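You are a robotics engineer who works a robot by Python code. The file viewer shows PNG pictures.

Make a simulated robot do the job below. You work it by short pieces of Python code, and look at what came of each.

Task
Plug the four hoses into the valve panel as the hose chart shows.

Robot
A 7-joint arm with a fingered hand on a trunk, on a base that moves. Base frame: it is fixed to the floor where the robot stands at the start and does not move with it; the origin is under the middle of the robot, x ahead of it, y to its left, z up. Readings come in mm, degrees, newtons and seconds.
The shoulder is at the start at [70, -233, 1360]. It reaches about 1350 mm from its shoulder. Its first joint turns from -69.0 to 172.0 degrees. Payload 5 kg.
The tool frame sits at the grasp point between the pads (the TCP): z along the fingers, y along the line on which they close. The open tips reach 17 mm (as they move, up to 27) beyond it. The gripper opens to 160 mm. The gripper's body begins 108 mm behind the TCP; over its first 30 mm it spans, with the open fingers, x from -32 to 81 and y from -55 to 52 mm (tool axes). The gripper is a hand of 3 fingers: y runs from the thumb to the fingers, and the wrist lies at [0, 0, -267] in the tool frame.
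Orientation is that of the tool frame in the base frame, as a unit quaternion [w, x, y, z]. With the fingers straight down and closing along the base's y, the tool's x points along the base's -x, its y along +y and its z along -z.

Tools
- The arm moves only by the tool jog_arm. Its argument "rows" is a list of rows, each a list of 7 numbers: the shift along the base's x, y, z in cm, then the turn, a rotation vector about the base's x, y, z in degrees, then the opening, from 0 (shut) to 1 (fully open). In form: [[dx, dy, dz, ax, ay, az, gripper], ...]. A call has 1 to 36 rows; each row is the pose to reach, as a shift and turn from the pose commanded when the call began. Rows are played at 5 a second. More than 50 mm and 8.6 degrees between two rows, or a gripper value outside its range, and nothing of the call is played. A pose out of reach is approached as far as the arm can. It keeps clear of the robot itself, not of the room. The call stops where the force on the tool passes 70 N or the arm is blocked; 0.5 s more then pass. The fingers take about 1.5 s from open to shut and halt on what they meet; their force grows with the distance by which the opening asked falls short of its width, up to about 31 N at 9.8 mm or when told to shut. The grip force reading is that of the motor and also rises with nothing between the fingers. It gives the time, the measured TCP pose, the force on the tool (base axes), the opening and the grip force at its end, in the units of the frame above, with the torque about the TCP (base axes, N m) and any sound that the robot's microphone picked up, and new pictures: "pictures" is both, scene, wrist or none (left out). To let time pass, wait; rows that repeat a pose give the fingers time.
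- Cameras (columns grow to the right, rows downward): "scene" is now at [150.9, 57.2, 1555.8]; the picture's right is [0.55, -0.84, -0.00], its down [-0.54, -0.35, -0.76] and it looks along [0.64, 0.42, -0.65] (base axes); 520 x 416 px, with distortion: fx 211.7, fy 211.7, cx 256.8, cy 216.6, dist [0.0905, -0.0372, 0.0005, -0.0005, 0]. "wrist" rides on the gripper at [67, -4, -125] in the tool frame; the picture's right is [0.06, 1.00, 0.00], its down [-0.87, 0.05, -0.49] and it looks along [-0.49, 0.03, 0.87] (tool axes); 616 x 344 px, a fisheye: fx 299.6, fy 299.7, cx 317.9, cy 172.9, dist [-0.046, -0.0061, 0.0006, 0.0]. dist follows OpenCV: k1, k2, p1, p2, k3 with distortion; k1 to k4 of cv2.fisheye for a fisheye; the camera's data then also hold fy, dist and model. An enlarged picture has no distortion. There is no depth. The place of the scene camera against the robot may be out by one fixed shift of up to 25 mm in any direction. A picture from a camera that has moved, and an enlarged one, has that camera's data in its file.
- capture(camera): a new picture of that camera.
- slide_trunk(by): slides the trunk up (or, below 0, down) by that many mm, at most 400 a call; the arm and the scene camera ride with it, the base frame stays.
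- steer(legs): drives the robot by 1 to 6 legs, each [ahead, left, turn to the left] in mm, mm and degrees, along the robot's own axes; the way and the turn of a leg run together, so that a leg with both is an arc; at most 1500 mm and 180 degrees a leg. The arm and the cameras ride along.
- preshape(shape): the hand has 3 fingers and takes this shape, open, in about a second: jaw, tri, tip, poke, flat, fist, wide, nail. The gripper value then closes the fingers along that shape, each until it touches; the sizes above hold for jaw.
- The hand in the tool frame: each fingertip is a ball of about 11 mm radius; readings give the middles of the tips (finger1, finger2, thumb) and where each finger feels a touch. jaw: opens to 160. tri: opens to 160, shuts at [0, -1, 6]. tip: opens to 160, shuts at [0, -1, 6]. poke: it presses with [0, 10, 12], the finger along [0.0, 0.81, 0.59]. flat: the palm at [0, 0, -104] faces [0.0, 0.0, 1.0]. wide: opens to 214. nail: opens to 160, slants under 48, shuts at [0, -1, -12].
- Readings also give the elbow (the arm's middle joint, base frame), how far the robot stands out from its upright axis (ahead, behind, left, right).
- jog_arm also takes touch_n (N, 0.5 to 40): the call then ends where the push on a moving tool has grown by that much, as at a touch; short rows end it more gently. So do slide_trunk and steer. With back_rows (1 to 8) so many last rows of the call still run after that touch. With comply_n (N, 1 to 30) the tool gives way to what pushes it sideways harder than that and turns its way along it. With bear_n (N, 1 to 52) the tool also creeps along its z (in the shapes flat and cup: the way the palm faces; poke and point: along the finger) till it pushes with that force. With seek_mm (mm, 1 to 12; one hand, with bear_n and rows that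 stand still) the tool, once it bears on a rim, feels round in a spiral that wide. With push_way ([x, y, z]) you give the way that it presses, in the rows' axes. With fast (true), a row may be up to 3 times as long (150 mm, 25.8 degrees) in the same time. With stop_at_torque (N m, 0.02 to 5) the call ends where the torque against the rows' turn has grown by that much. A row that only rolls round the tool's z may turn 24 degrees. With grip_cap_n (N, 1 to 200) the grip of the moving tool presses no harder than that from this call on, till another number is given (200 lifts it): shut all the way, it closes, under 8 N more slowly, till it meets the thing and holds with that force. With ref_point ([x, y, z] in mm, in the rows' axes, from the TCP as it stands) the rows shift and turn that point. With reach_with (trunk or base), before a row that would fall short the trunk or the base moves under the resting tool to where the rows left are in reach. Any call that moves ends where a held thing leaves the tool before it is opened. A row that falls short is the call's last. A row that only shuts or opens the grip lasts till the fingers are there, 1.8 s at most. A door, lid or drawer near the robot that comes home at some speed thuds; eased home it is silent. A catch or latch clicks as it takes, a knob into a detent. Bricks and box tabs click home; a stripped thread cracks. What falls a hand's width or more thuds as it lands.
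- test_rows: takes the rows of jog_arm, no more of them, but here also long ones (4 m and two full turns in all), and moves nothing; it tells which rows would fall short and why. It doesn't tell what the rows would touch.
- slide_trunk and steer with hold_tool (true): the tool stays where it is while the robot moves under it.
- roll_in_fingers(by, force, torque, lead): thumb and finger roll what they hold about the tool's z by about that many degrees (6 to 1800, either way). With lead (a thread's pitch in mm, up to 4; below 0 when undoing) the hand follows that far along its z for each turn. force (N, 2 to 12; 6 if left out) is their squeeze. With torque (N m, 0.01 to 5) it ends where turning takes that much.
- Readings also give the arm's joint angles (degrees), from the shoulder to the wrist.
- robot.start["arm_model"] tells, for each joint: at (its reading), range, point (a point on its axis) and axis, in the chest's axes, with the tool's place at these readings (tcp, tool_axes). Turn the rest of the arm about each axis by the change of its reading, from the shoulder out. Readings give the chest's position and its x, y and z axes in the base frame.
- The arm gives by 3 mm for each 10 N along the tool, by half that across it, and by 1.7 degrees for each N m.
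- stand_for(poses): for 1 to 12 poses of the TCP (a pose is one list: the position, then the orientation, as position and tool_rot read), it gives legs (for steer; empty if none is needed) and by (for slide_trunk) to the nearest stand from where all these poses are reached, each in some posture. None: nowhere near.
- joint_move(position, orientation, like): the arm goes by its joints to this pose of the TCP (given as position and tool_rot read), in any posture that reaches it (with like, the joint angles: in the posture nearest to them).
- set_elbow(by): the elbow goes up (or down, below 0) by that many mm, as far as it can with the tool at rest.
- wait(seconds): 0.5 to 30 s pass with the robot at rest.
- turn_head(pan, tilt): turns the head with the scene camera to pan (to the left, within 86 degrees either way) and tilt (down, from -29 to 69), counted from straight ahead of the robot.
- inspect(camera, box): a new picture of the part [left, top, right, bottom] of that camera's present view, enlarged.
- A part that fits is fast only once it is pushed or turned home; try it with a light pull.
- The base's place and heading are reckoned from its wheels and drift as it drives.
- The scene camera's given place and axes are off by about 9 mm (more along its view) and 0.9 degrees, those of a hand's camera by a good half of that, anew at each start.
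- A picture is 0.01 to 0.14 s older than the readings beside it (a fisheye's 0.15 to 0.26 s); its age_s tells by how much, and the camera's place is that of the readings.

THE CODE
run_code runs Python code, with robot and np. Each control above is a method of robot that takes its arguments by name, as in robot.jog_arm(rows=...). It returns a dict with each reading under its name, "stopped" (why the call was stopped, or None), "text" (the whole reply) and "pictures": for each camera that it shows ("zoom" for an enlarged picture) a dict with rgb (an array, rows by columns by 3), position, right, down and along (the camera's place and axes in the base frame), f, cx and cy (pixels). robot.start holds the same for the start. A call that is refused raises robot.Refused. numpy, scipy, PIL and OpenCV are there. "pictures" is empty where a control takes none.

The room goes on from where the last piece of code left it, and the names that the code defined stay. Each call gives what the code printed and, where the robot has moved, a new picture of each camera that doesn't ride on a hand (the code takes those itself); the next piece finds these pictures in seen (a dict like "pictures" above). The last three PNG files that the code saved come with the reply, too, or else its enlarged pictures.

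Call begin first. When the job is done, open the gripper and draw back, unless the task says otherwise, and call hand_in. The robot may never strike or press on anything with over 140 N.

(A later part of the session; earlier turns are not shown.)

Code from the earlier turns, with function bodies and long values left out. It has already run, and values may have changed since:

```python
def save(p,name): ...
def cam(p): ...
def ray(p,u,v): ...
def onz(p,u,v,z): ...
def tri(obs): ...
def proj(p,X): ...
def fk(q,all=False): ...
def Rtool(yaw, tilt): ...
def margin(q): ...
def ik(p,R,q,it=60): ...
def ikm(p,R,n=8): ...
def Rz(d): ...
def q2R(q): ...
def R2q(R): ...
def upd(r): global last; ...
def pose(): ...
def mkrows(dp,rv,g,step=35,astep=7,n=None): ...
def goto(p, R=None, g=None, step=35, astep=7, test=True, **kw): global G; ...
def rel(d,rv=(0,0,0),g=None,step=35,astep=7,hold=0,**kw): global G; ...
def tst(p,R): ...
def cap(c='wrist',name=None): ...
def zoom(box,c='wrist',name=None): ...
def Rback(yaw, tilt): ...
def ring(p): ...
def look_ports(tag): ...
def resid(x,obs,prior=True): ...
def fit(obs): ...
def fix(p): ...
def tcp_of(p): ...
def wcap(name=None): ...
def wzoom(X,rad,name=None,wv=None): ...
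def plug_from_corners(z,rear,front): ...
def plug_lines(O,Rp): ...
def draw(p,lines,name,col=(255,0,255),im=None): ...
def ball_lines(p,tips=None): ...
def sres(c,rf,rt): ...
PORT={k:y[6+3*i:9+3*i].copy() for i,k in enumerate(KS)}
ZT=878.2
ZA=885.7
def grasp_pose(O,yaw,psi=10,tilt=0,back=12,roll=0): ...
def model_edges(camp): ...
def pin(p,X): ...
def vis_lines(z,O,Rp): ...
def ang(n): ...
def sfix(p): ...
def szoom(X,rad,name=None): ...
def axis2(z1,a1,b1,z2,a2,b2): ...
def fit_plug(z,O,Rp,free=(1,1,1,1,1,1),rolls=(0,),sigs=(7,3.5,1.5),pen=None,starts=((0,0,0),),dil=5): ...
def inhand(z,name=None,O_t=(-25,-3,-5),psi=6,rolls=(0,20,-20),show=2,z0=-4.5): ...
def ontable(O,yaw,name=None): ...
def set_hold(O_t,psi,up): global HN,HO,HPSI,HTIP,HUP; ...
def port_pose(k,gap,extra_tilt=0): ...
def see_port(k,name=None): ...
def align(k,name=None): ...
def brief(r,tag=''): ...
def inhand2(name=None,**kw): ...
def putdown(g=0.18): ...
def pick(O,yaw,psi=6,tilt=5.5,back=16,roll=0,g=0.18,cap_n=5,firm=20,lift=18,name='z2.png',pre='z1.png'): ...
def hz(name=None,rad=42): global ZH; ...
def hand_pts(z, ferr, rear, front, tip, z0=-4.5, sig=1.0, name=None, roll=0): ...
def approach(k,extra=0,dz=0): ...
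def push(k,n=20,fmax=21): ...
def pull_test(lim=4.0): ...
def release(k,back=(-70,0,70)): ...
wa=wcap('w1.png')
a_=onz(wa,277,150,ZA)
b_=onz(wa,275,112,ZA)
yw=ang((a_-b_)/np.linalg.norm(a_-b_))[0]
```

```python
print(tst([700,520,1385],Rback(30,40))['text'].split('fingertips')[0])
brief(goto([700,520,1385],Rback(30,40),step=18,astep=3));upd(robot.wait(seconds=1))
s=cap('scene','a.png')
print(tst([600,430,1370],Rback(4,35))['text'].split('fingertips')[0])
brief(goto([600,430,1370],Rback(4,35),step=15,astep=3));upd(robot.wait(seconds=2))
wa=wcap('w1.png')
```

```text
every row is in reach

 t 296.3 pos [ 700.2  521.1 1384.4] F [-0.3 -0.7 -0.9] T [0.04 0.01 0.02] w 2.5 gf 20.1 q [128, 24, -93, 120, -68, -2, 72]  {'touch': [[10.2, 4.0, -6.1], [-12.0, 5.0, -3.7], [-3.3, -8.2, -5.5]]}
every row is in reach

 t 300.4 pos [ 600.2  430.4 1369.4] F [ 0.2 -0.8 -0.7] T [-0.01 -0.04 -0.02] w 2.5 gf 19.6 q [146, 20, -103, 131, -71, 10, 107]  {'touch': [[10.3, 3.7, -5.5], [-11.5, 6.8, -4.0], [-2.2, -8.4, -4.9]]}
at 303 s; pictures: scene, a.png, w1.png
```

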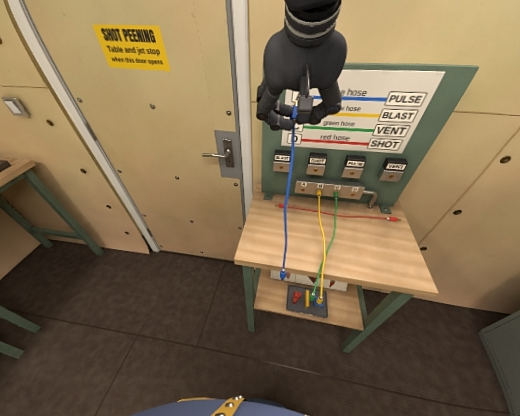

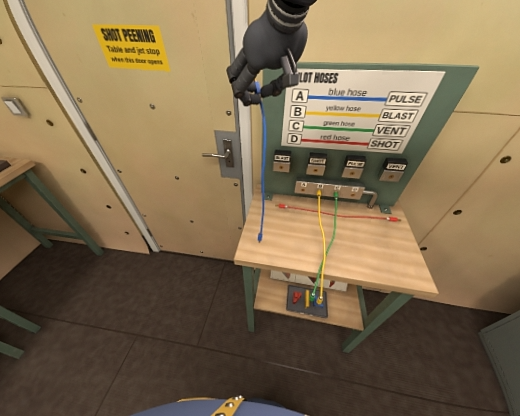

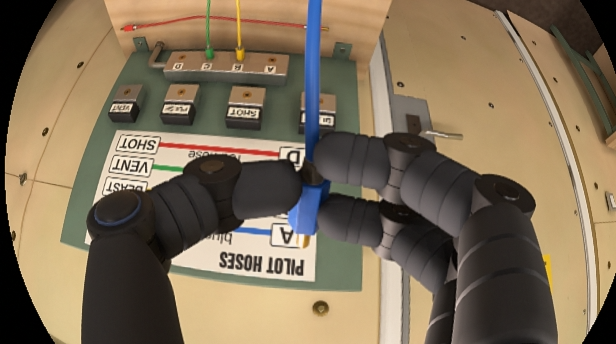

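```python
brief(goto([620,410,1150],Rback(4,20),step=18,astep=3))
s=cap('scene','a.png')
brief(goto([750,375,1020],Rback(4,10),step=15,astep=3))
p,R=port_pose('A',32)
brief(goto(p,R,step=12,astep=3));upd(robot.wait(seconds=1))
robot.turn_head(pan=-5,tilt=45)
z=hz('z1.png')
```

```text
t 308.6 pos [ 620.3  408.6 1149.4] F [ 1.1 -0.6 -0.3] T [ 0.02 -0.04  0.01] w 2.5 gf 20.1 q [129, 19, -114, 131, -64, 1, 105]  {'touch': [[10.7, 2.1, -5.2], [-12.0, 5.3, -4.3], [-3.4, -8.0, -4.9]]}
 t 312.1 pos [ 749.3  373.3 1021.6] F [ 0.6  0.7 -0.6] T [ 0.02 -0.05 -0.02] w 2.5 gf 20.3 q [116, 20, -123, 110, -59, 5, 83]  {'touch': [[10.3, 3.0, -5.1], [-12.1, 5.4, -3.9], [-2.9, -8.2, -4.7]]}
 t 314.9 pos [849.9 357.1 945.1] F [-0.1 -0.5 -0.4] T [ 0.01 -0.03 -0.01] w 2.5 gf 19.9 q [108, 17, -127, 94, -55, 7, 72]  {'touch': [[10.4, 3.2, -5.1], [-11.6, 5.7, -3.7], [-3.6, -8.2, -4.5]]}
at 317 s; pictures: scene, a.png, z1.png
```

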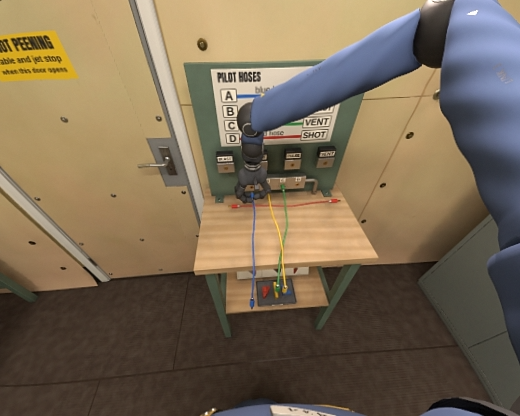

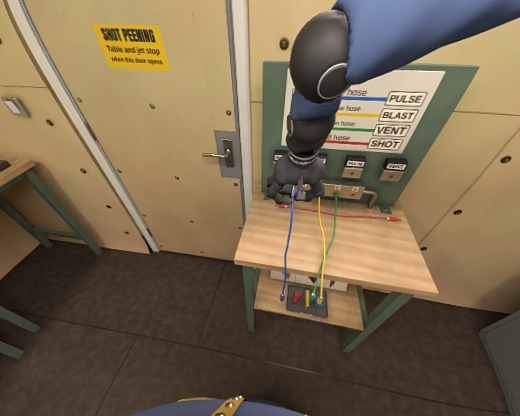

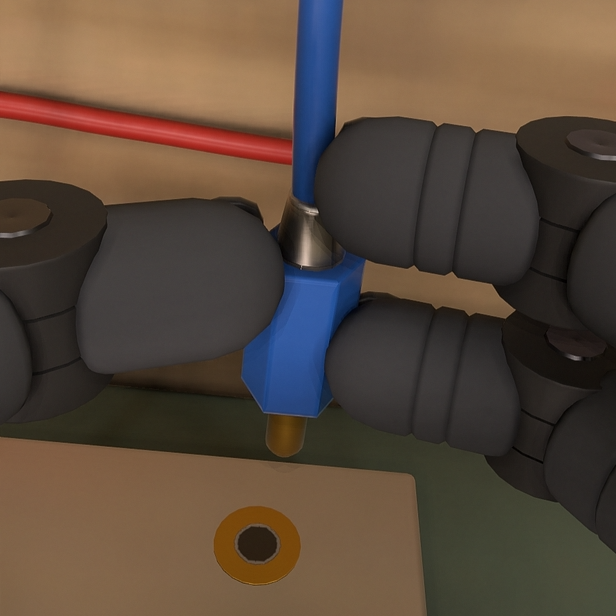

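```python
v=hand_pts(z,(312,210),(310,280),(291,414),(284,457),name='z1.png',z0=-4.0);set_hold(v[:3],v[3],v[4])
approach('A',extra=1)
```

```text
O [-27.8  -2.1  -1.5] psi,up [ 2.6 -5.4] res [ 1.2 -0.2 -1.5  0.1 -0.   0.2  0.4 -0.1  0.1]
port seen [922.7 356.  950.4] tip [890.3 358.1 949.3] axis [-0.3  0.9]
port seen [922.7 355.2 952.8] tip [904.6 355.2 952. ] axis [-0.4  1. ]
[18.1 -0.   0.8]
near t 323.5 pos [873.9 356.  947.4] F [-0.1  0.2 -0.3] T [0.   0.   0.01] w 2.5 gf 19.9 q [108, 16, -127, 89, -56, 12, 71]  {'touch': [[10.1, 2.9, -5.7], [-11.6, 5.8, -4.0], [-2.9, -7.5, -5.4]]}
enter t 325.7 pos [882.  356.9 947.5] F [-0.8  0.3 -1.7] T [0.01 0.04 0.03] w 2.8 gf 19.8 q [107, 16, -125, 87, -58, 12, 69] STOP:stopped in row 8: the force on the tool changed by as much a {'touch': [[9.9, 3.0, -5.2], [-13.7, 5.2, -3.5], [-3.3, -8.0, -4.9]]}
 t 326.4 pos [882.1 356.8 947.4] F [-0.2 -0.4  0. ] T [-0.04  0.01 -0.01] w 2.8 gf 19.8 q [107, 16, -125, 87, -58, 12, 69]  {'touch': [[9.9, 2.9, -5.1], [-14.1, 6.0, -4.1], [-2.7, -7.9, -4.9]]}
depth 2.7 2.9
at 327 s; pictures: scene, z1.png, z2.png, z3.png
```

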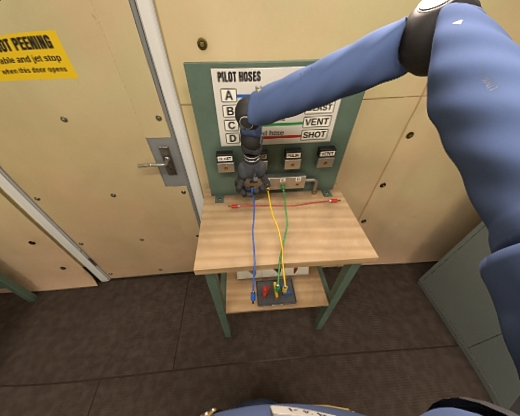

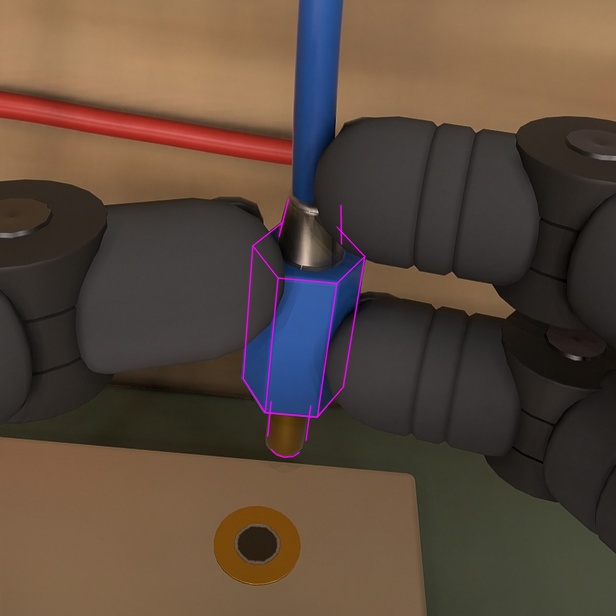

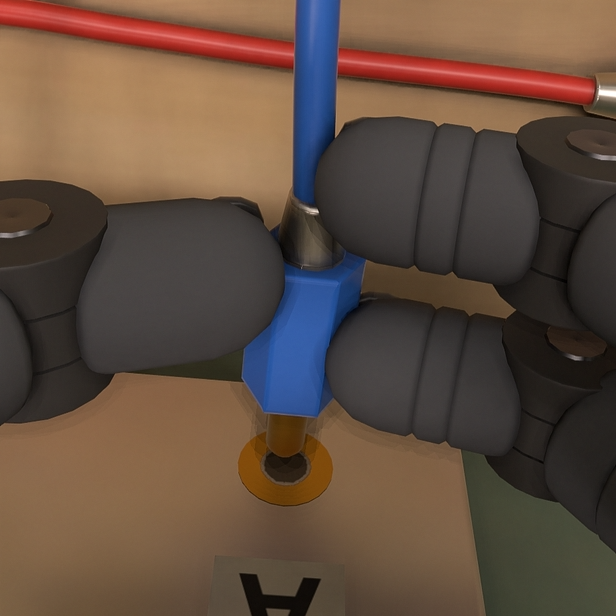

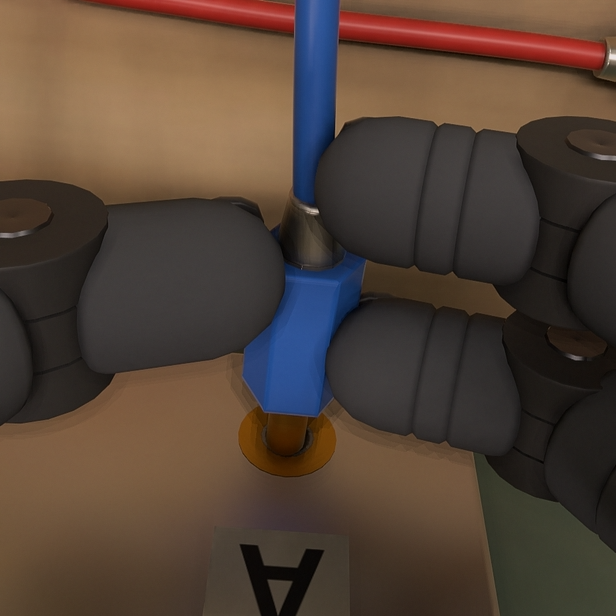

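```python
rel([0,0,-1.0])
r=push('A');z=hz('z3.png')
```

```text
0 depth 5.0 [-0.2  0.5 -0.5] 2.8 20.1  
1 depth 5.0 [-1.3 -0.3 -1.1] 2.8 20.3  
2 depth 4.9 [-1.5 -0.2 -1.3] 2.3 20.1  
3 depth 7.8 [-3.   0.2 -1.4] 2.2 19.9  
4 depth 7.6 [-4.5 -0.1 -1.8] 2.2 19.9  
5 depth 8.5 [-4.5 -0.  -1.9] 2.2 20.3  
6 depth 9.8 [-3.3 -0.4 -0.9] 2.2 19.6  
7 depth 11.4 [-3.5 -1.  -1.4] 2.2 20.0  
8 depth 11.8 [-5.4 -0.5 -1.4] 2.2 20.0  
9 depth 11.0 [-6.3  1.5 -1.6] 2.2 19.9  
10 depth 11.3 [-7.2  0.2 -0.7] 2.2 20.1  
11 depth 12.7 [-9.3  0.7 -1.2] 2.2 19.9  
12 depth 13.0 [-10.7   1.1  -1. ] 2.2 19.9  
13 depth 13.2 [-11.6  -0.3  -0.8] 2.2 19.8  
14 depth 13.1 [-13.9   0.1  -0.2] 2.2 19.9  
15 depth 16.1 [-10.5  -0.5  -0.8] 2.2 19.5  
16 depth 18.0 [-9.8  0.1 -0.9] 2.2 20.0 snap 
 t 340.4 pos [897.1 356.3 947.8] F [-9.8  0.1 -0.9] T [ 0.02 -0.07 -0.05] w 2.2 gf 20.0 q [106, 15, -125, 84, -58, 13, 67]  {'touch': [[9.5, 2.5, -5.4], [-14.3, 6.2, -3.3], [-3.3, -7.8, -5.8]], 'heard': 'snap'}
at 340 s; pictures: scene, z3.png
```

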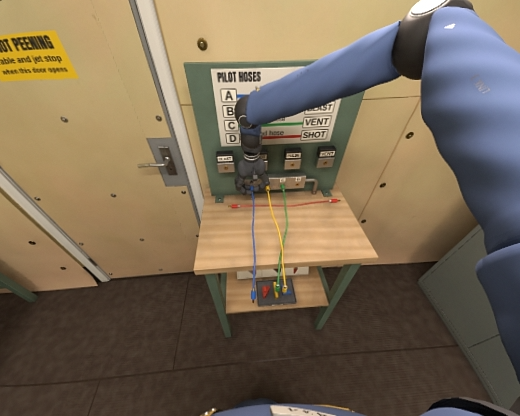

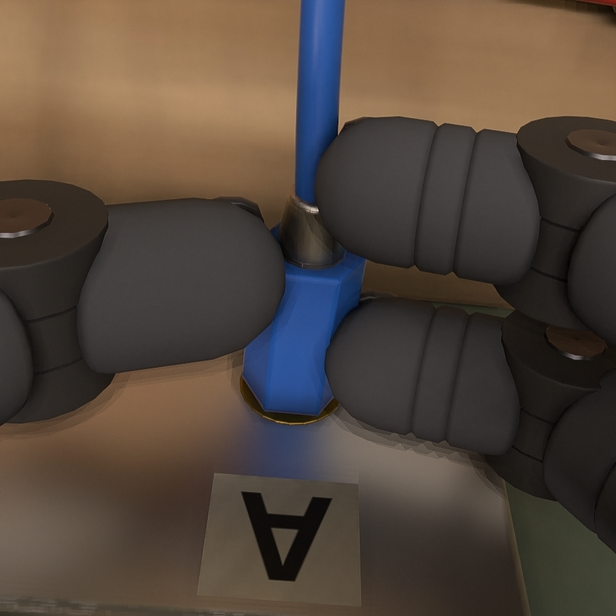

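```python
r=rel([1.0,0,0],hold=2);brief(r)
if pull_test():
    release('A')
    brief(goto([770,50,1050],Rback(-85,0)));upd(robot.wait(seconds=.5))
    brief(goto([800,10,990],Rback(-85,0),g=0.4));upd(robot.wait(seconds=.5))
    robot.turn_head(pan=-22,tilt=42)
    wa=wcap('w1.png');zs=szoom([880,20,980],170,'z3.png')
```

```text
t 341.1 pos [897.9 356.6 946.7] F [-12.6   0.3   0.2] T [ 0.03 -0.03 -0.01] w 2.2 gf 19.6 q [106, 15, -125, 84, -58, 13, 67]  {'touch': [[10.4, 3.2, -5.4], [-14.8, 6.6, -4.0], [-3.4, -8.1, -6.0]]}
pull 897.8 [-7.6 -1.5 -0.7]  
pull 897.8 [-5.2  1.7  0. ]  
pull 897.8 [-4.2  0.4 -1.7]  
pull 897.8 [ 2.2 -0.1 -0.4]  
pull 897.7 [2.8 0.2 0.7]  
pull 897.5 [ 5.4  1.5 -1.6]  
 t 347.6 pos [895.3 355.9 946.5] F [-0.2 -0.8  0.5] T [ 0.01 -0.01  0.02] w 27.4 gf 0.1 q [106, 15, -125, 84, -58, 12, 68]  {}
 t 349.0 pos [883.9 355.6 969.4] F [-0.2  0.5 -0.6] T [ 0.02 -0.02  0.01] w 27.4 gf 0.0 q [108, 16, -124, 87, -59, 12, 69]  {}
 t 354.0 pos [ 770.4   49.3 1051.1] F [ 0.1 -0.3  0.2] T [ 0.03 -0.05  0.01] w 27.4 gf 0.1 q [115, 47, -121, 102, -75, 14, 138]  {}
 t 355.6 pos [799.7  10.8 989. ] F [-0.3 -0.   0.1] T [-0.01  0.01 -0.03] w 63.1 gf 0.1 q [111, 47, -124, 96, -70, 12, 132]  {}
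at 357 s; pictures: scene, z1.png, w1.png, z3.png
```

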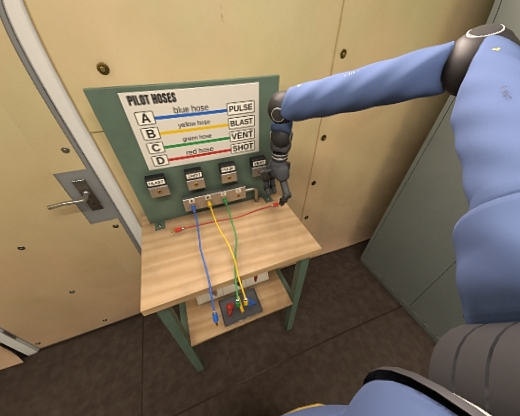

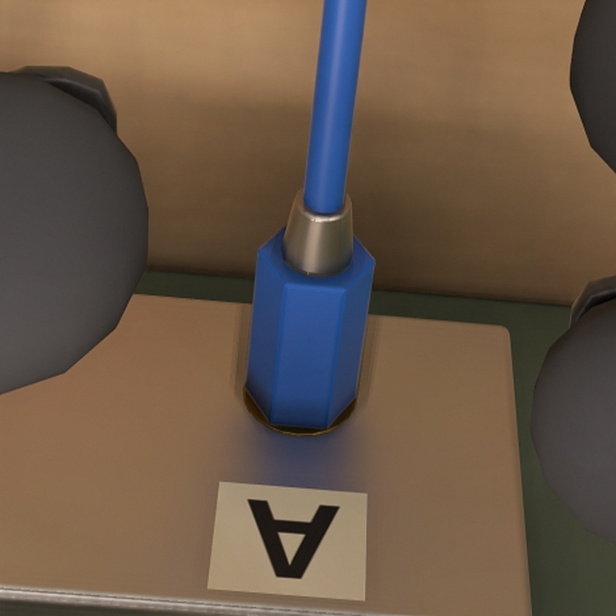

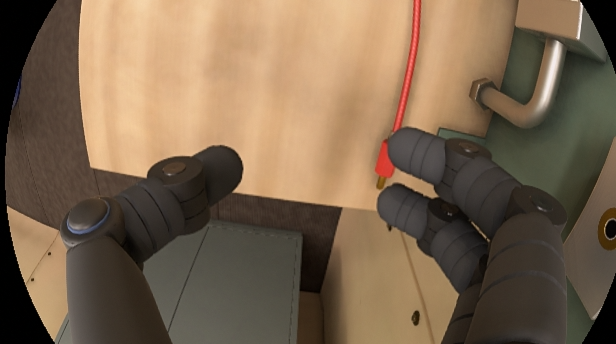

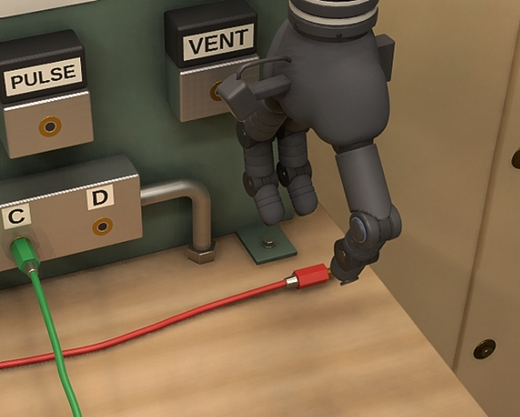

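```python
print(onz(wa,384,172,ZA).round(),onz(wa,380,188,ZA).round(),onz(wa,397,128,ZA).round(),onz(wa,440,129,ZT).round())
upd(robot.preshape(shape='jaw'));G=1.0
rel([0,0,0],g=0,hold=4,grip_cap_n=5)
print(tst([904,-35,905],Rback(0,30))['text'].split('fingertips')[0])
brief(goto([820,-30,990],Rback(0,30),step=20))
brief(goto([905,-35,935],Rback(0,30),step=15,touch_n=4));upd(robot.wait(seconds=.5))
wa=wcap();z=hz(None,70);draw(z,ball_lines(z),'z1.png');zs=szoom([890,-20,930],110,'z3.png')
```

```text
[868. -37. 886.] [868. -53. 886.] [869.   4. 886.] [911.   8. 878.]
every row is in reach

 t 367.6 pos [820.8 -30.6 990.7] F [0.3 0.2 0.8] T [0.01 0.04 0.01] w 0.3 gf 5.1 q [110, 63, -123, 112, -52, -19, 44]  {}
 t 372.3 pos [903.5 -33.5 933.5] F [ 0.7 -0.2 -0.7] T [ 0.03 -0.02  0.01] w 0.3 gf 4.8 q [103, 56, -122, 99, -45, -16, 39]  {}
at 373 s; pictures: scene, z1.png, z3.png
```

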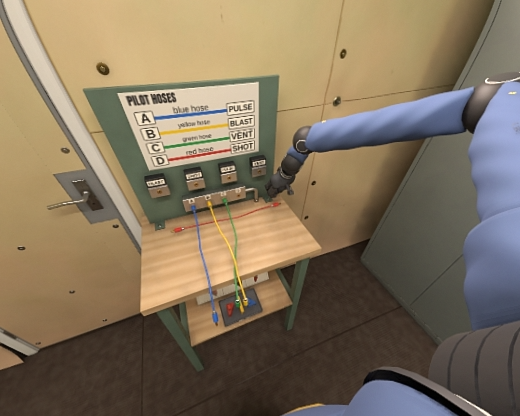

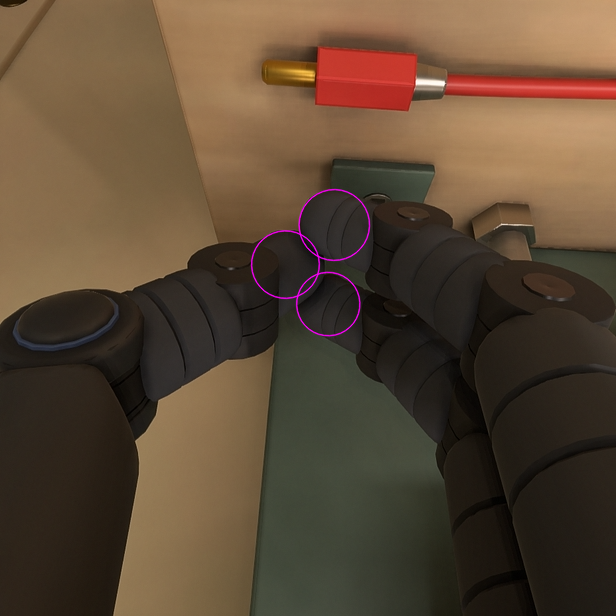

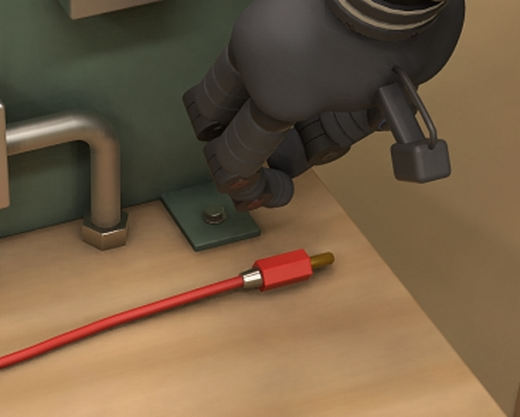

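```python
rel([0,5,-18],step=6,touch_n=3)
r=rel([0,0,-16],step=1.5,touch_n=2.5);brief(r)
rel([0,0,1.5])
r=rel([-72,0,0],step=5,touch_n=6);brief(r)
r=rel([6,0,0]);r=rel([0,0,60],step=15);upd(robot.wait(seconds=.5))
brief(goto([790,10,985],Rback(-85,0),g=0.18));upd(robot.preshape(shape='nail'));rel([0,0,0],g=0.18,hold=3);upd(robot.wait(seconds=.5))
wa=wcap('w1.png')
```

```text
t 376.4 pos [904.3 -29.5 906.2] F [-0.3  0.2  1.1] T [ 0.01 -0.02  0.04] w 0.3 gf 5.2 q [100, 55, -122, 98, -43, -17, 39] STOP:stopped in row 9: the force on the tool changed by as much a {}
 t 380.4 pos [831.9 -29.6 908.7] F [-0.5 -0.2 -0.3] T [ 0.03 -0.01  0.01] w 0.3 gf 5.2 q [100, 61, -121, 108, -45, -23, 40]  {}
 t 385.8 pos [791.3  11.6 986. ] F [ 0.1 -0.1 -0.3] T [-0.02  0.01  0.01] w 28.7 gf 0.1 q [108, 48, -119, 97, -74, 10, 132]  {}
at 390 s; pictures: scene, w1.png
```

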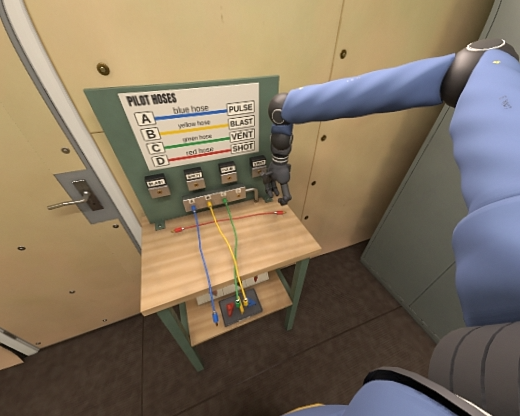

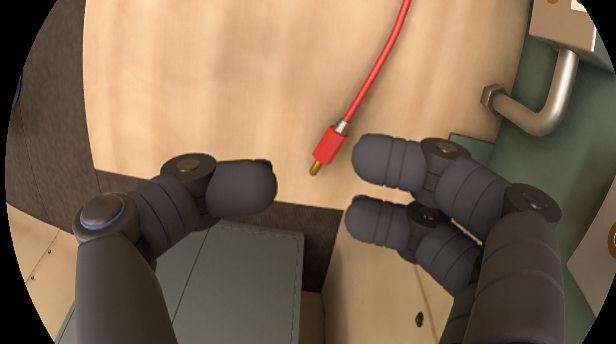

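```python
a_=onz(wa,320,160,ZA);b_=onz(wa,345,121,ZA);yw=ang((a_-b_)/np.linalg.norm(a_-b_))[0];print(a_,yw)
print(tst(*grasp_pose(a_,yw,6,5.5,15))['text'].split('fingertips')[0])
H=pick(a_,yw,back=15.3,tilt=5.5)
```

```text
[800.1968004  -32.13229536 885.7       ] -110.8
every row is in reach

ontable 0.410 [801.6 -31.1 885.7] [-111.    0.]
ontable 0.413 [802.1 -31.3 885.7] [-111.    0.]
touch t 396.0 pos [811.   -5.7 880.1] F [0.8 0.2 2.6] T [ 0.04 -0.05 -0.03] w 29.5 gf 0.2 q [99, 44, -120, 90, -71, 4, 150] STOP:stopped in row 6: the force on the tool changed by as much a {'touch': [[21.0, 17.4, -0.8], None, None]}
  O_tool [-28.   -2.8  -2.9] err [-0.1 -0.6] 0.405
shut t 399.6 pos [811.3  -5.1 879.5] F [-1.2 -0.9  2.6] T [0.05 0.03 0.03] w 8.7 gf 5.1 q [99, 44, -120, 89, -71, 4, 149]  {'touch': [[14.2, 4.8, -7.5], [-15.3, 6.6, -7.6], [0.1, -9.9, -7.7]]}
lift t 403.6 pos [810.9  -5.5 896.7] F [ 0.1 -0.8 -0.4] T [-0.02 -0.01  0.02] w 2.2 gf 20.5 q [100, 45, -119, 90, -72, 4, 150]  {'touch': [[9.3, 2.5, -3.8], [-15.5, 6.0, -2.9], [-3.6, -8.2, -4.0]]}
[[15.4, 9.1, -11.0], [-15.3, 13.0, -10.4], [-0.6, -16.3, -12.8]]
 score 0.291 O_tool [-27.2  -1.5  -2.9] psi 1.4 up -4.3 yaw,pitch [-106.4    1.1] tip [799.7 -47.7 902.6]
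 score 0.287 O_tool [-27.9  -1.5  -2.1] psi 1.6 up -3.8 yaw,pitch [-106.6    1.6] tip [799.5 -48.3 902. ]
at 404 s; pictures: scene, z1.png, z2.png
```

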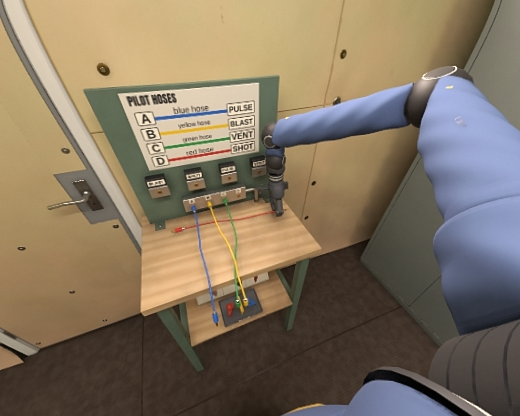

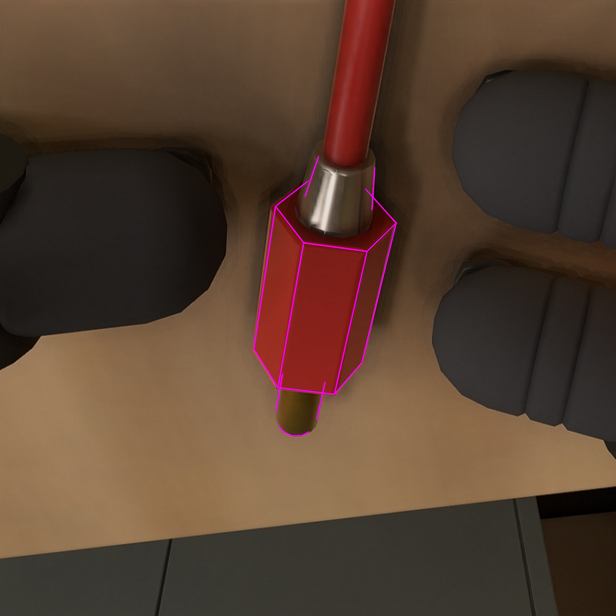

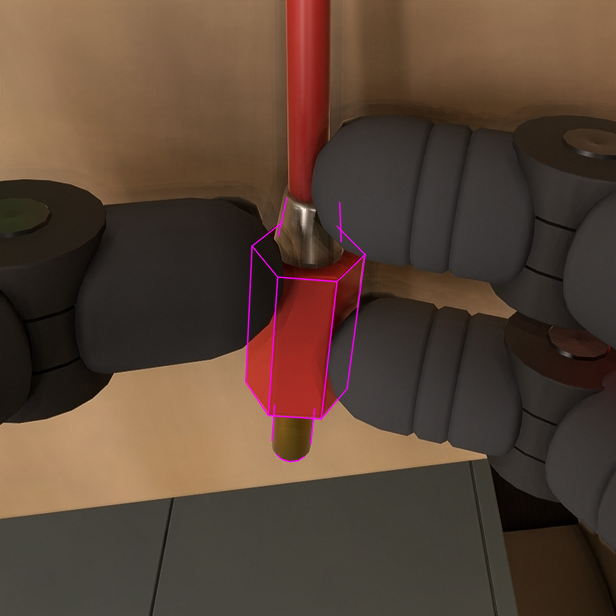

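```python
set_hold([-27.9,-1.5,-2.1],1.5,-4.0)
for p_,R_ in [([815,-170,950],Rback(-95,8)),([810,-220,1080],Rback(-85,15)),([760,-120,1380],Rback(-50,38))]:
    print(tst(p_,R_)['text'].split('fingertips')[0])
brief(goto([815,-170,950],Rback(-95,8),step=15,astep=3))
brief(goto([810,-220,1080],Rback(-85,15),step=18,astep=3))
z=hz('z2.png')
```

```text
every row is in reach

every row is in reach

every row is in reach

 t 406.7 pos [ 814.7 -169.7  949.7] F [-0.2 -0.5 -0.8] T [-0.   -0.06 -0.02] w 2.2 gf 20.2 q [106, 52, -124, 84, -75, 5, 125]  {'touch': [[9.9, 2.8, -4.1], [-15.0, 6.4, -2.7], [-3.9, -7.9, -3.6]]}
 t 409.0 pos [ 810.9 -221.5 1080. ] F [-0.2 -0.3 -1. ] T [ 0.02  0.01 -0.03] w 2.1 gf 19.9 q [120, 52, -131, 85, -82, 5, 113]  {'touch': [[10.2, 3.1, -3.8], [-15.3, 5.7, -3.5], [-3.5, -7.7, -4.5]]}
at 409 s; pictures: scene, z2.png
```

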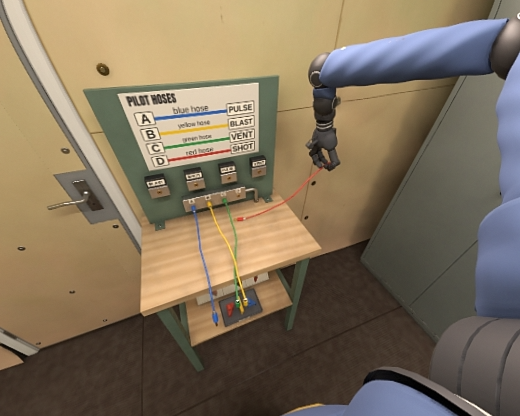

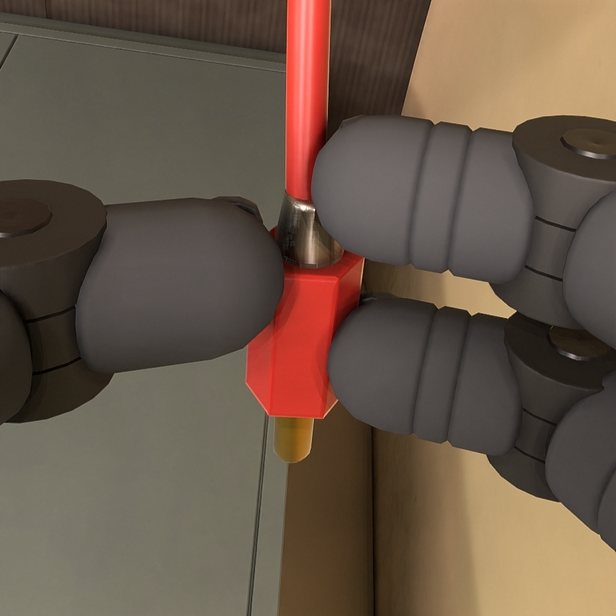

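```python
brief(goto([780,-190,1250],Rback(-68,32),step=18,astep=3))
s=cap('scene','a.png')
brief(goto([720,-70,1385],Rback(-35,40),step=18,astep=3));upd(robot.wait(seconds=1))
print(tst([610,70,1370],Rback(0,35))['text'].split('fingertips')[0])
brief(goto([610,70,1370],Rback(0,35),step=15,astep=3));upd(robot.wait(seconds=2))
z=hz('z2.png')
```

```text
t 411.3 pos [ 779.1 -188.6 1250.2] F [-0.  -0.6  1.1] T [-0.01  0.   -0.02] w 2.1 gf 19.6 q [141, 47, -142, 102, -84, -1, 110]  {'touch': [[9.7, 2.0, -3.0], [-15.3, 6.1, -4.8], [-3.9, -8.4, -4.0]]}
 t 414.4 pos [ 719.8  -70.8 1384.7] F [ 0.   0.  -0.4] T [-0.05  0.02 -0.01] w 2.1 gf 19.9 q [156, 51, -135, 121, -83, -3, 92]  {'touch': [[10.1, 2.6, -3.2], [-13.8, 5.8, -4.6], [-4.0, -8.2, -4.5]]}
every row is in reach

 t 418.7 pos [ 610.2   70.5 1370.5] F [ 0.   0.2 -1.1] T [-0.03 -0.   -0.02] w 2.1 gf 19.9 q [159, 60, -123, 138, -76, 8, 74]  {'touch': [[10.0, 2.3, -3.0], [-13.2, 4.8, -4.3], [-3.8, -8.3, -5.3]]}
at 421 s; pictures: scene, a.png, z2.png
```

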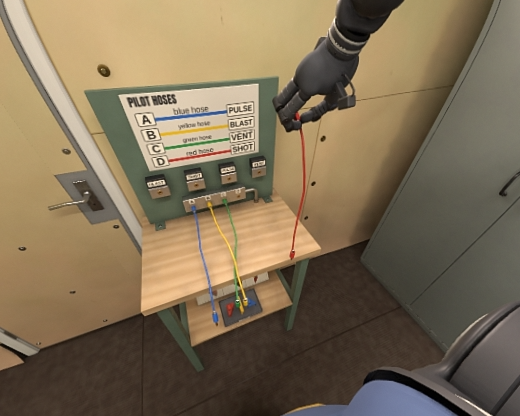

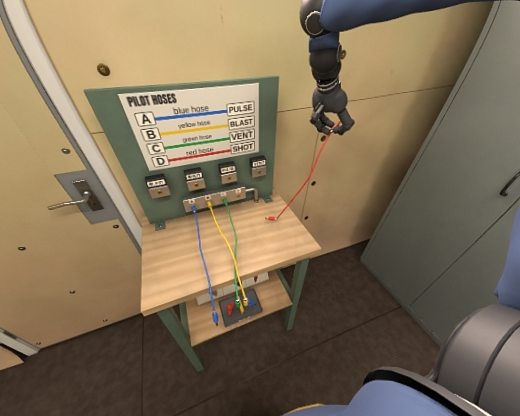

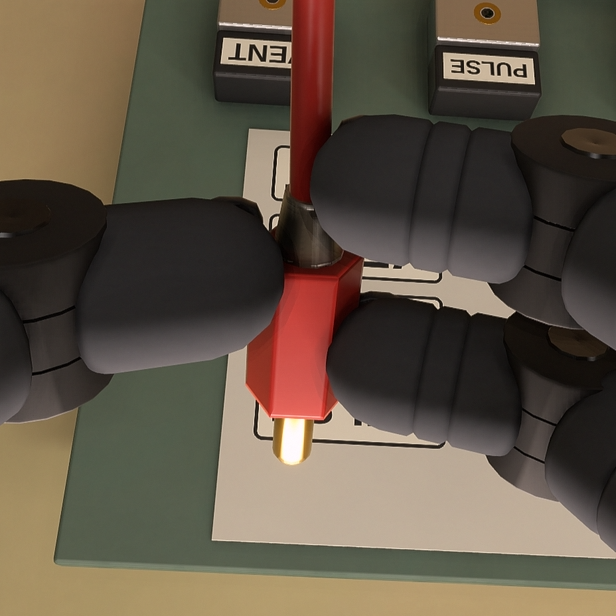

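```python
brief(goto([610,70,1150],Rback(2,20),step=18,astep=3))
s=cap('scene','a.png')
brief(goto([750,120,1020],Rback(2,10),step=15,astep=3))
p,R=port_pose('D',32,2)
brief(goto(p,R,step=12,astep=3));upd(robot.wait(seconds=1))
robot.turn_head(pan=-12,tilt=45)
z=hz('z1.png')
```

```text
t 426.6 pos [ 609.7   71.1 1150.8] F [-0.2  0.6 -0.2] T [-0.01 -0.06  0.02] w 2.1 gf 20.1 q [138, 60, -129, 138, -70, 0, 70]  {'touch': [[8.9, 2.3, -2.8], [-13.8, 5.6, -4.4], [-4.2, -8.2, -4.0]]}
 t 430.3 pos [ 750.1  119.9 1019.5] F [-0.9  0.4 -0.5] T [ 0.02 -0.01  0.01] w 2.1 gf 20.1 q [114, 46, -122, 114, -66, 1, 63]  {'touch': [[9.3, 2.6, -3.0], [-13.9, 6.7, -3.4], [-3.3, -8.1, -5.0]]}
 t 433.0 pos [846.6 145.7 944.9] F [ 0.5  0.1 -0.6] T [ 0.    0.   -0.02] w 2.1 gf 20.3 q [106, 36, -123, 96, -62, 6, 57]  {'touch': [[9.2, 1.5, -3.5], [-14.4, 6.0, -3.9], [-2.1, -7.8, -3.7]]}
at 435 s; pictures: scene, a.png, z1.png
```

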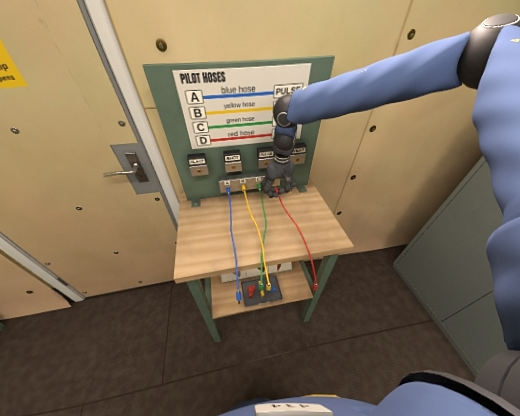

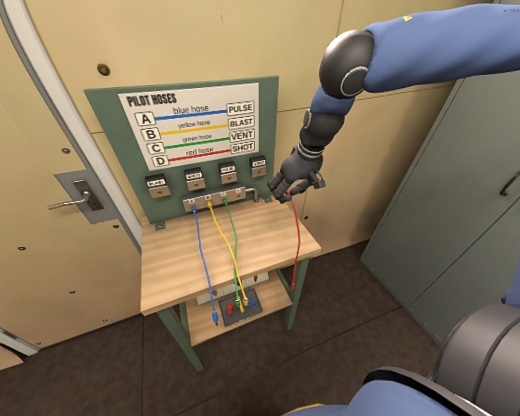

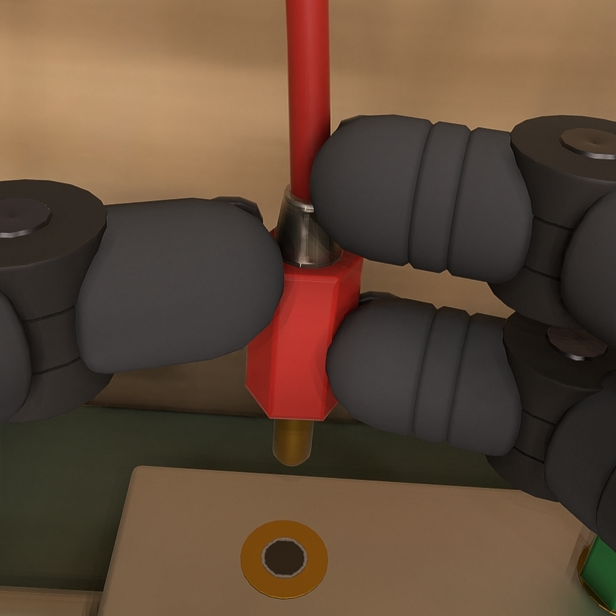

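```python
v=hand_pts(z,(307,205),(309,277),(297,418),(291,466),name='z1.png',z0=-3.8);set_hold(v[:3],v[3],v[4])
PORT['D'][0]=922.0
approach('D',extra=2.5,dz=-0.7)
```

```text
O [-27.9  -1.2  -2.8] psi,up [ 0.3 -2.2] res [ 1.5  0.  -1.7 -0.1 -0.5  0.2  0.8 -0.1  0.1]
port seen [922.  144.9 952.6] tip [891.7 145.6 952.4] axis [-0.3  2.7]
port seen [922.  145.4 951. ] tip [901.6 145.6 951.2] axis [-0.2  2.7]
[20.4 -0.2 -0.2]
near t 440.9 pos [874.2 146.7 944.7] F [0.3 0.8 0.3] T [ 0.01  0.03 -0.01] w 2.1 gf 19.8 q [105, 34, -123, 90, -63, 9, 55]  {'touch': [[9.4, 1.7, -3.1], [-14.0, 6.3, -4.1], [-3.0, -8.1, -3.4]]}
enter t 443.1 pos [883.6 147.3 945.5] F [-1.5  0.6 -1.2] T [0.01 0.01 0.02] w 1.9 gf 20.2 q [105, 33, -123, 88, -63, 9, 54] STOP:stopped in row 8: the force on the tool changed by as much a {'touch': [[9.3, 1.7, -1.8], [-14.3, 5.7, -4.3], [-3.6, -8.2, -4.4]]}
 t 443.7 pos [883.6 147.3 945.5] F [-0.6  0.4 -1.1] T [-0.    0.03 -0.02] w 1.9 gf 19.7 q [105, 33, -123, 88, -63, 9, 54]  {'touch': [[9.0, 2.4, -2.4], [-14.9, 6.0, -3.8], [-3.8, -8.1, -3.8]]}
depth 4.7 5.2
at 444 s; pictures: scene, z1.png, z2.png, z3.png
```

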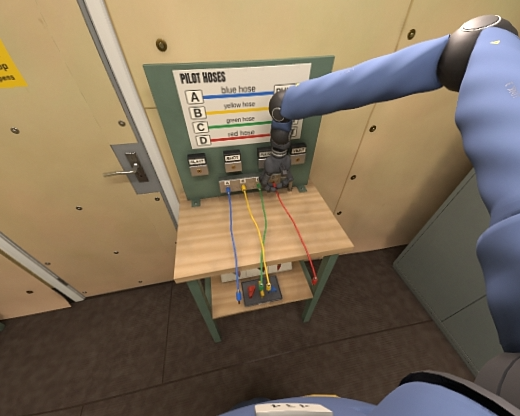

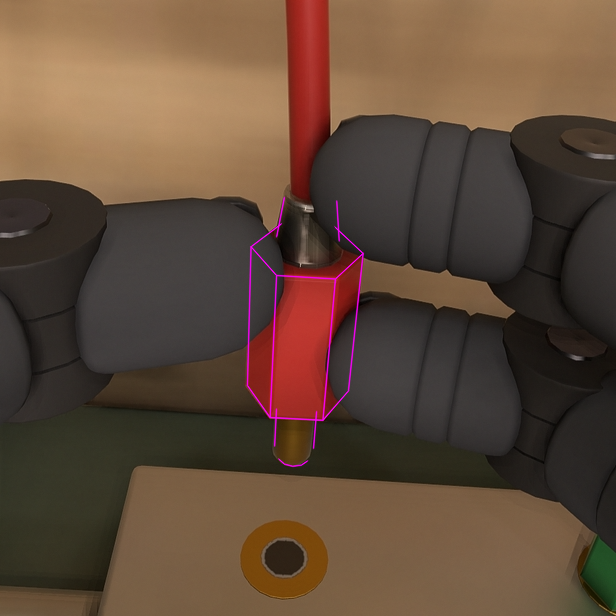

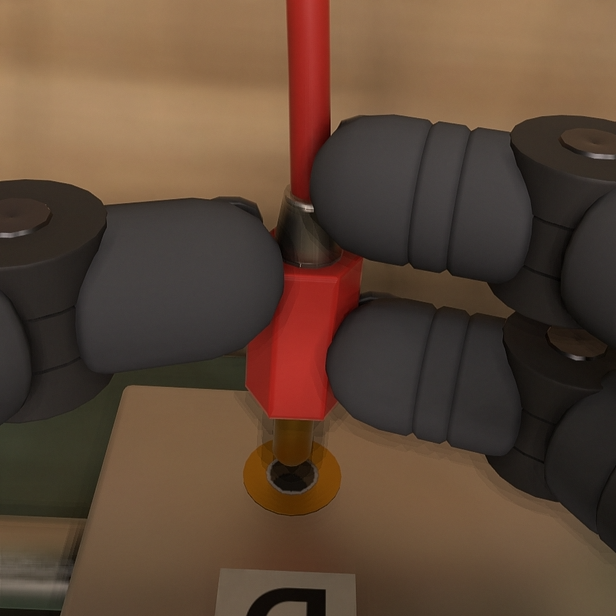

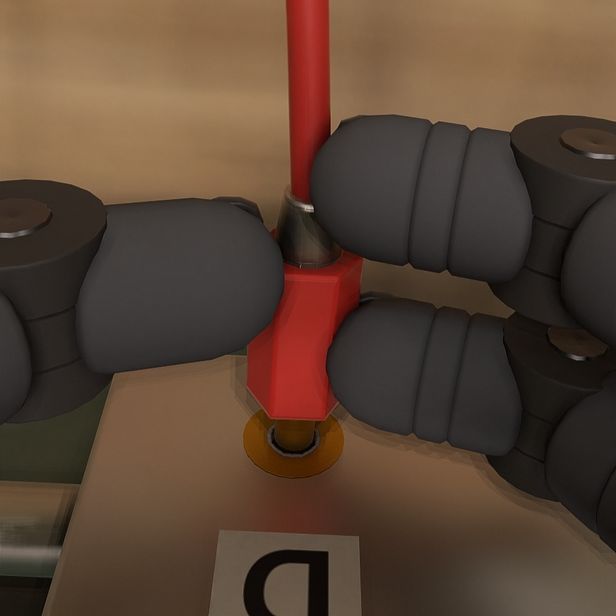

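```python
rel([0,0,-0.4])
r=push('D');z=hz('z2.png')
if r.get('heard'):
    r=rel([1.0,0,0],hold=2);brief(r)
    if pull_test(): release('D');zs=szoom([600,220,850],300,'z3.png')
```

```text
0 depth 5.2 [-0.5  2.5  1.1] 1.9 20.5  
1 depth 6.0 [-4.2 -0.1  0.1] 1.9 19.6  
2 depth 6.8 [-6.5  0.8  1.6] 1.9 19.6  
3 depth 7.0 [-7.9  1.5  1.5] 1.9 20.0  
4 depth 7.7 [-7.1 -0.   0.5] 1.9 20.2  
5 depth 9.3 [-6.2  1.6  1.2] 1.9 20.4  
6 depth 9.8 [-9.6  1.2  1.7] 1.9 19.8  
7 depth 9.7 [-10.6   1.4   0.7] 1.9 20.2  
8 depth 10.0 [-14.8   0.1   2.9] 1.9 20.0  
9 depth 10.6 [-17.1   2.8   0.9] 1.9 19.8  
10 depth 10.8 [-18.8   1.9   3.5] 2.1 20.2  
11 depth 11.1 [-21.4   1.2   4.1] 2.1 19.9  
 t 453.2 pos [889.5 145.9 945. ] F [-21.4   1.2   4.1] T [-0.05 -0.08  0.03] w 2.1 gf 19.9 q [105, 33, -123, 87, -63, 10, 54]  {'touch': [[9.9, 2.3, -3.4], [-15.1, 6.5, -4.3], [-2.0, -7.2, -5.3]]}
at 453 s; pictures: scene, z2.png
```

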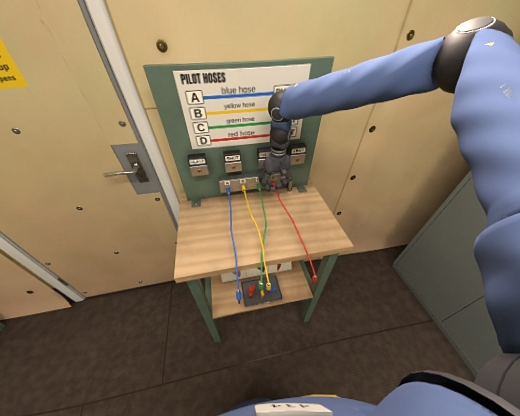

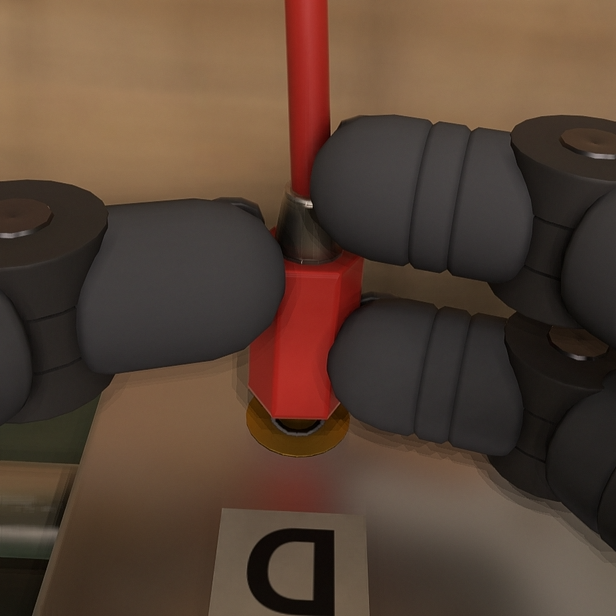

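```python
r=rel([-3,0.4,1.3],hold=2);brief(r)
r=push('D',fmax=23);z=hz('z2.png')
```

```text
t 453.9 pos [889.4 146.  945.3] F [-12.5   0.5   1.5] T [-0.01  0.    0.02] w 2.1 gf 20.4 q [105, 33, -122, 87, -63, 10, 54]  {'touch': [[10.4, 1.7, -3.9], [-16.6, 6.1, -4.0], [-2.9, -9.5, -5.0]]}
0 depth 11.3 [-15.4   2.8   0.8] 2.1 20.0  
1 depth 11.4 [-17.    0.7   1.3] 2.1 19.8  
2 depth 11.8 [-20.2   1.7   1.1] 2.1 19.7  
3 depth 11.6 [-22.1   0.3   1.6] 2.1 19.9  
4 depth 13.1 [-21.7   1.9   2.1] 2.1 20.2  
5 depth 13.4 [-24.4   2.5   2.7] 2.1 20.1  
 t 458.2 pos [891.8 146.  947.2] F [-24.4   2.5   2.7] T [-0.01 -0.07  0.04] w 2.1 gf 20.1 q [104, 33, -122, 86, -64, 10, 53]  {'touch': [[11.3, 1.2, -5.1], [-18.1, 6.2, -4.4], [-2.5, -8.9, -4.2]]}
at 458 s; pictures: scene, z2.png
```

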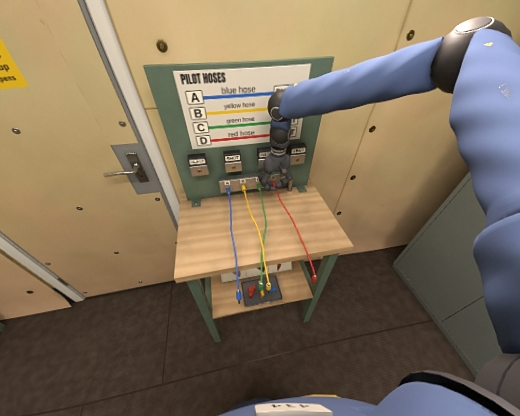

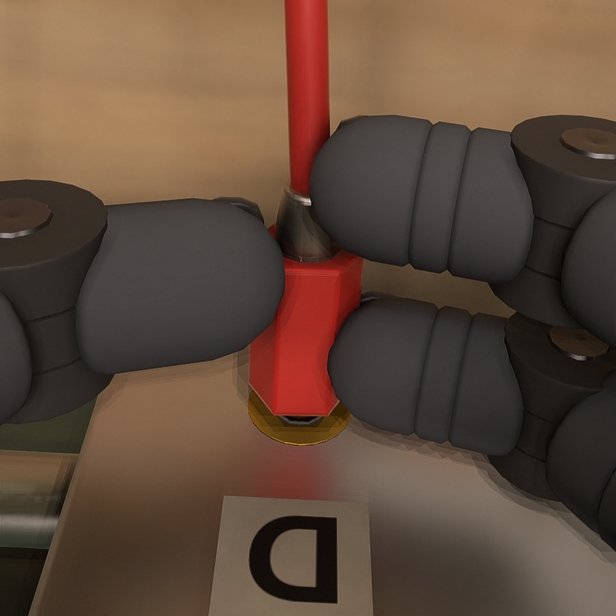

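```python
r=rel([-4,0.7,1.2],hold=4);brief(r)
r=push('D',fmax=27);z=hz('z2.png')
```

```text
t 459.3 pos [891.7 146.1 947.5] F [-13.1   0.2   0.4] T [0.03 0.02 0.03] w 1.9 gf 20.5 q [105, 33, -122, 86, -64, 10, 53]  {'touch': [[9.7, 2.2, -4.0], [-18.3, 5.7, -3.7], [-3.4, -8.5, -4.1]]}
0 depth 13.3 [-12.8   0.6  -0.9] 1.9 20.3  
1 depth 13.6 [-18.2   0.    0.3] 1.9 19.8  
2 depth 13.6 [-18.8  -0.5   2.5] 1.9 20.2  
3 depth 15.7 [-15.7   0.2   0.8] 1.9 19.9  
4 depth 16.1 [-18.    0.2   2.7] 1.9 20.3  
5 depth 17.5 [-17.6   2.3   2.5] 1.9 20.1 snap 
 t 463.7 pos [895.9 145.7 948.3] F [-17.6   2.3   2.5] T [-0.02 -0.01  0.  ] w 1.9 gf 20.1 q [104, 32, -122, 85, -64, 10, 53]  {'touch': [[9.8, 2.4, -3.4], [-17.4, 6.7, -4.4], [-2.1, -8.2, -5.6]], 'heard': 'snap'}
at 464 s; pictures: scene, z2.png
```

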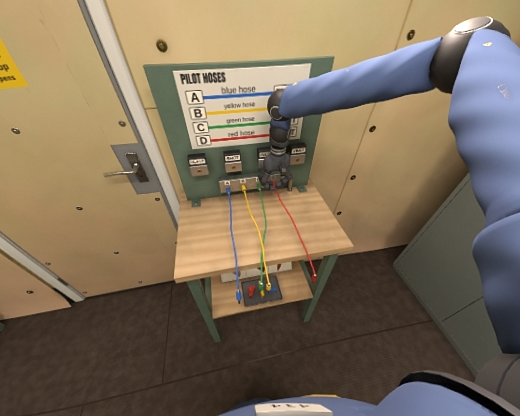

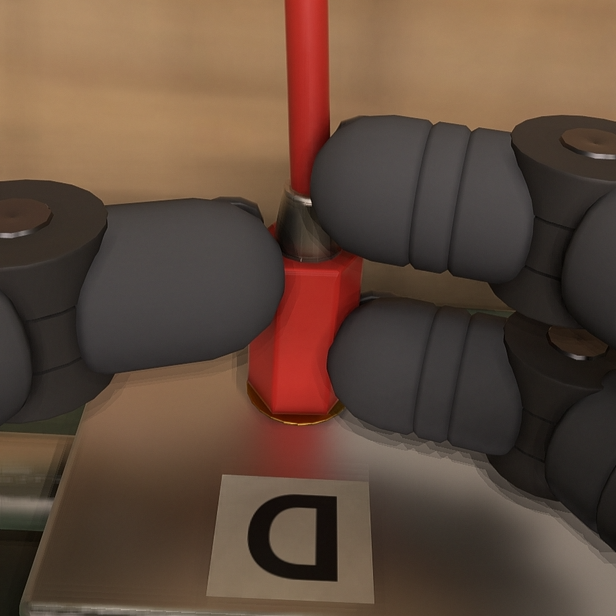

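```python
r=rel([0.7,0,0],hold=2);brief(r)
if pull_test():
    release('D',back=(-90,0,110))
    zs=szoom([560,220,830],260,'z3.png')
```

```text
t 464.8 pos [895.8 145.6 948.3] F [-18.6   2.6   1.5] T [-0.02 -0.03 -0.01] w 1.9 gf 19.9 q [104, 32, -122, 85, -64, 10, 53]  {'touch': [[9.7, 1.9, -4.3], [-16.4, 6.5, -3.5], [-3.0, -7.3, -5.1]]}
pull 895.9 [-16.6   0.9   1.8]  
pull 895.9 [-11.6   0.2   1.6]  
pull 895.8 [-12.8  -0.1   1.8]  
pull 895.8 [-8.7 -0.1  1.2]  
pull 895.7 [-4.7  0.  -0.4]  
pull 895.7 [-1.8  0.7 -0.3]  
pull 895.5 [ 1.7 -1.2  0. ]  
pull 894.5 [ 5.4 -0.3 -1.3]  
 t 473.0 pos [895.  146.4 947.7] F [-0.2 -0.5  0.8] T [-0.04 -0.02 -0.01] w 28.6 gf 0.0 q [104, 33, -122, 86, -64, 10, 53]  {}
 t 474.6 pos [883.2 146.9 970.2] F [-0.8 -0.4  0.5] T [-0.01  0.03 -0.03] w 28.6 gf 0.1 q [106, 34, -121, 89, -65, 10, 54]  {}
at 477 s; pictures: scene, w1.png, z1.png, z3.png
```

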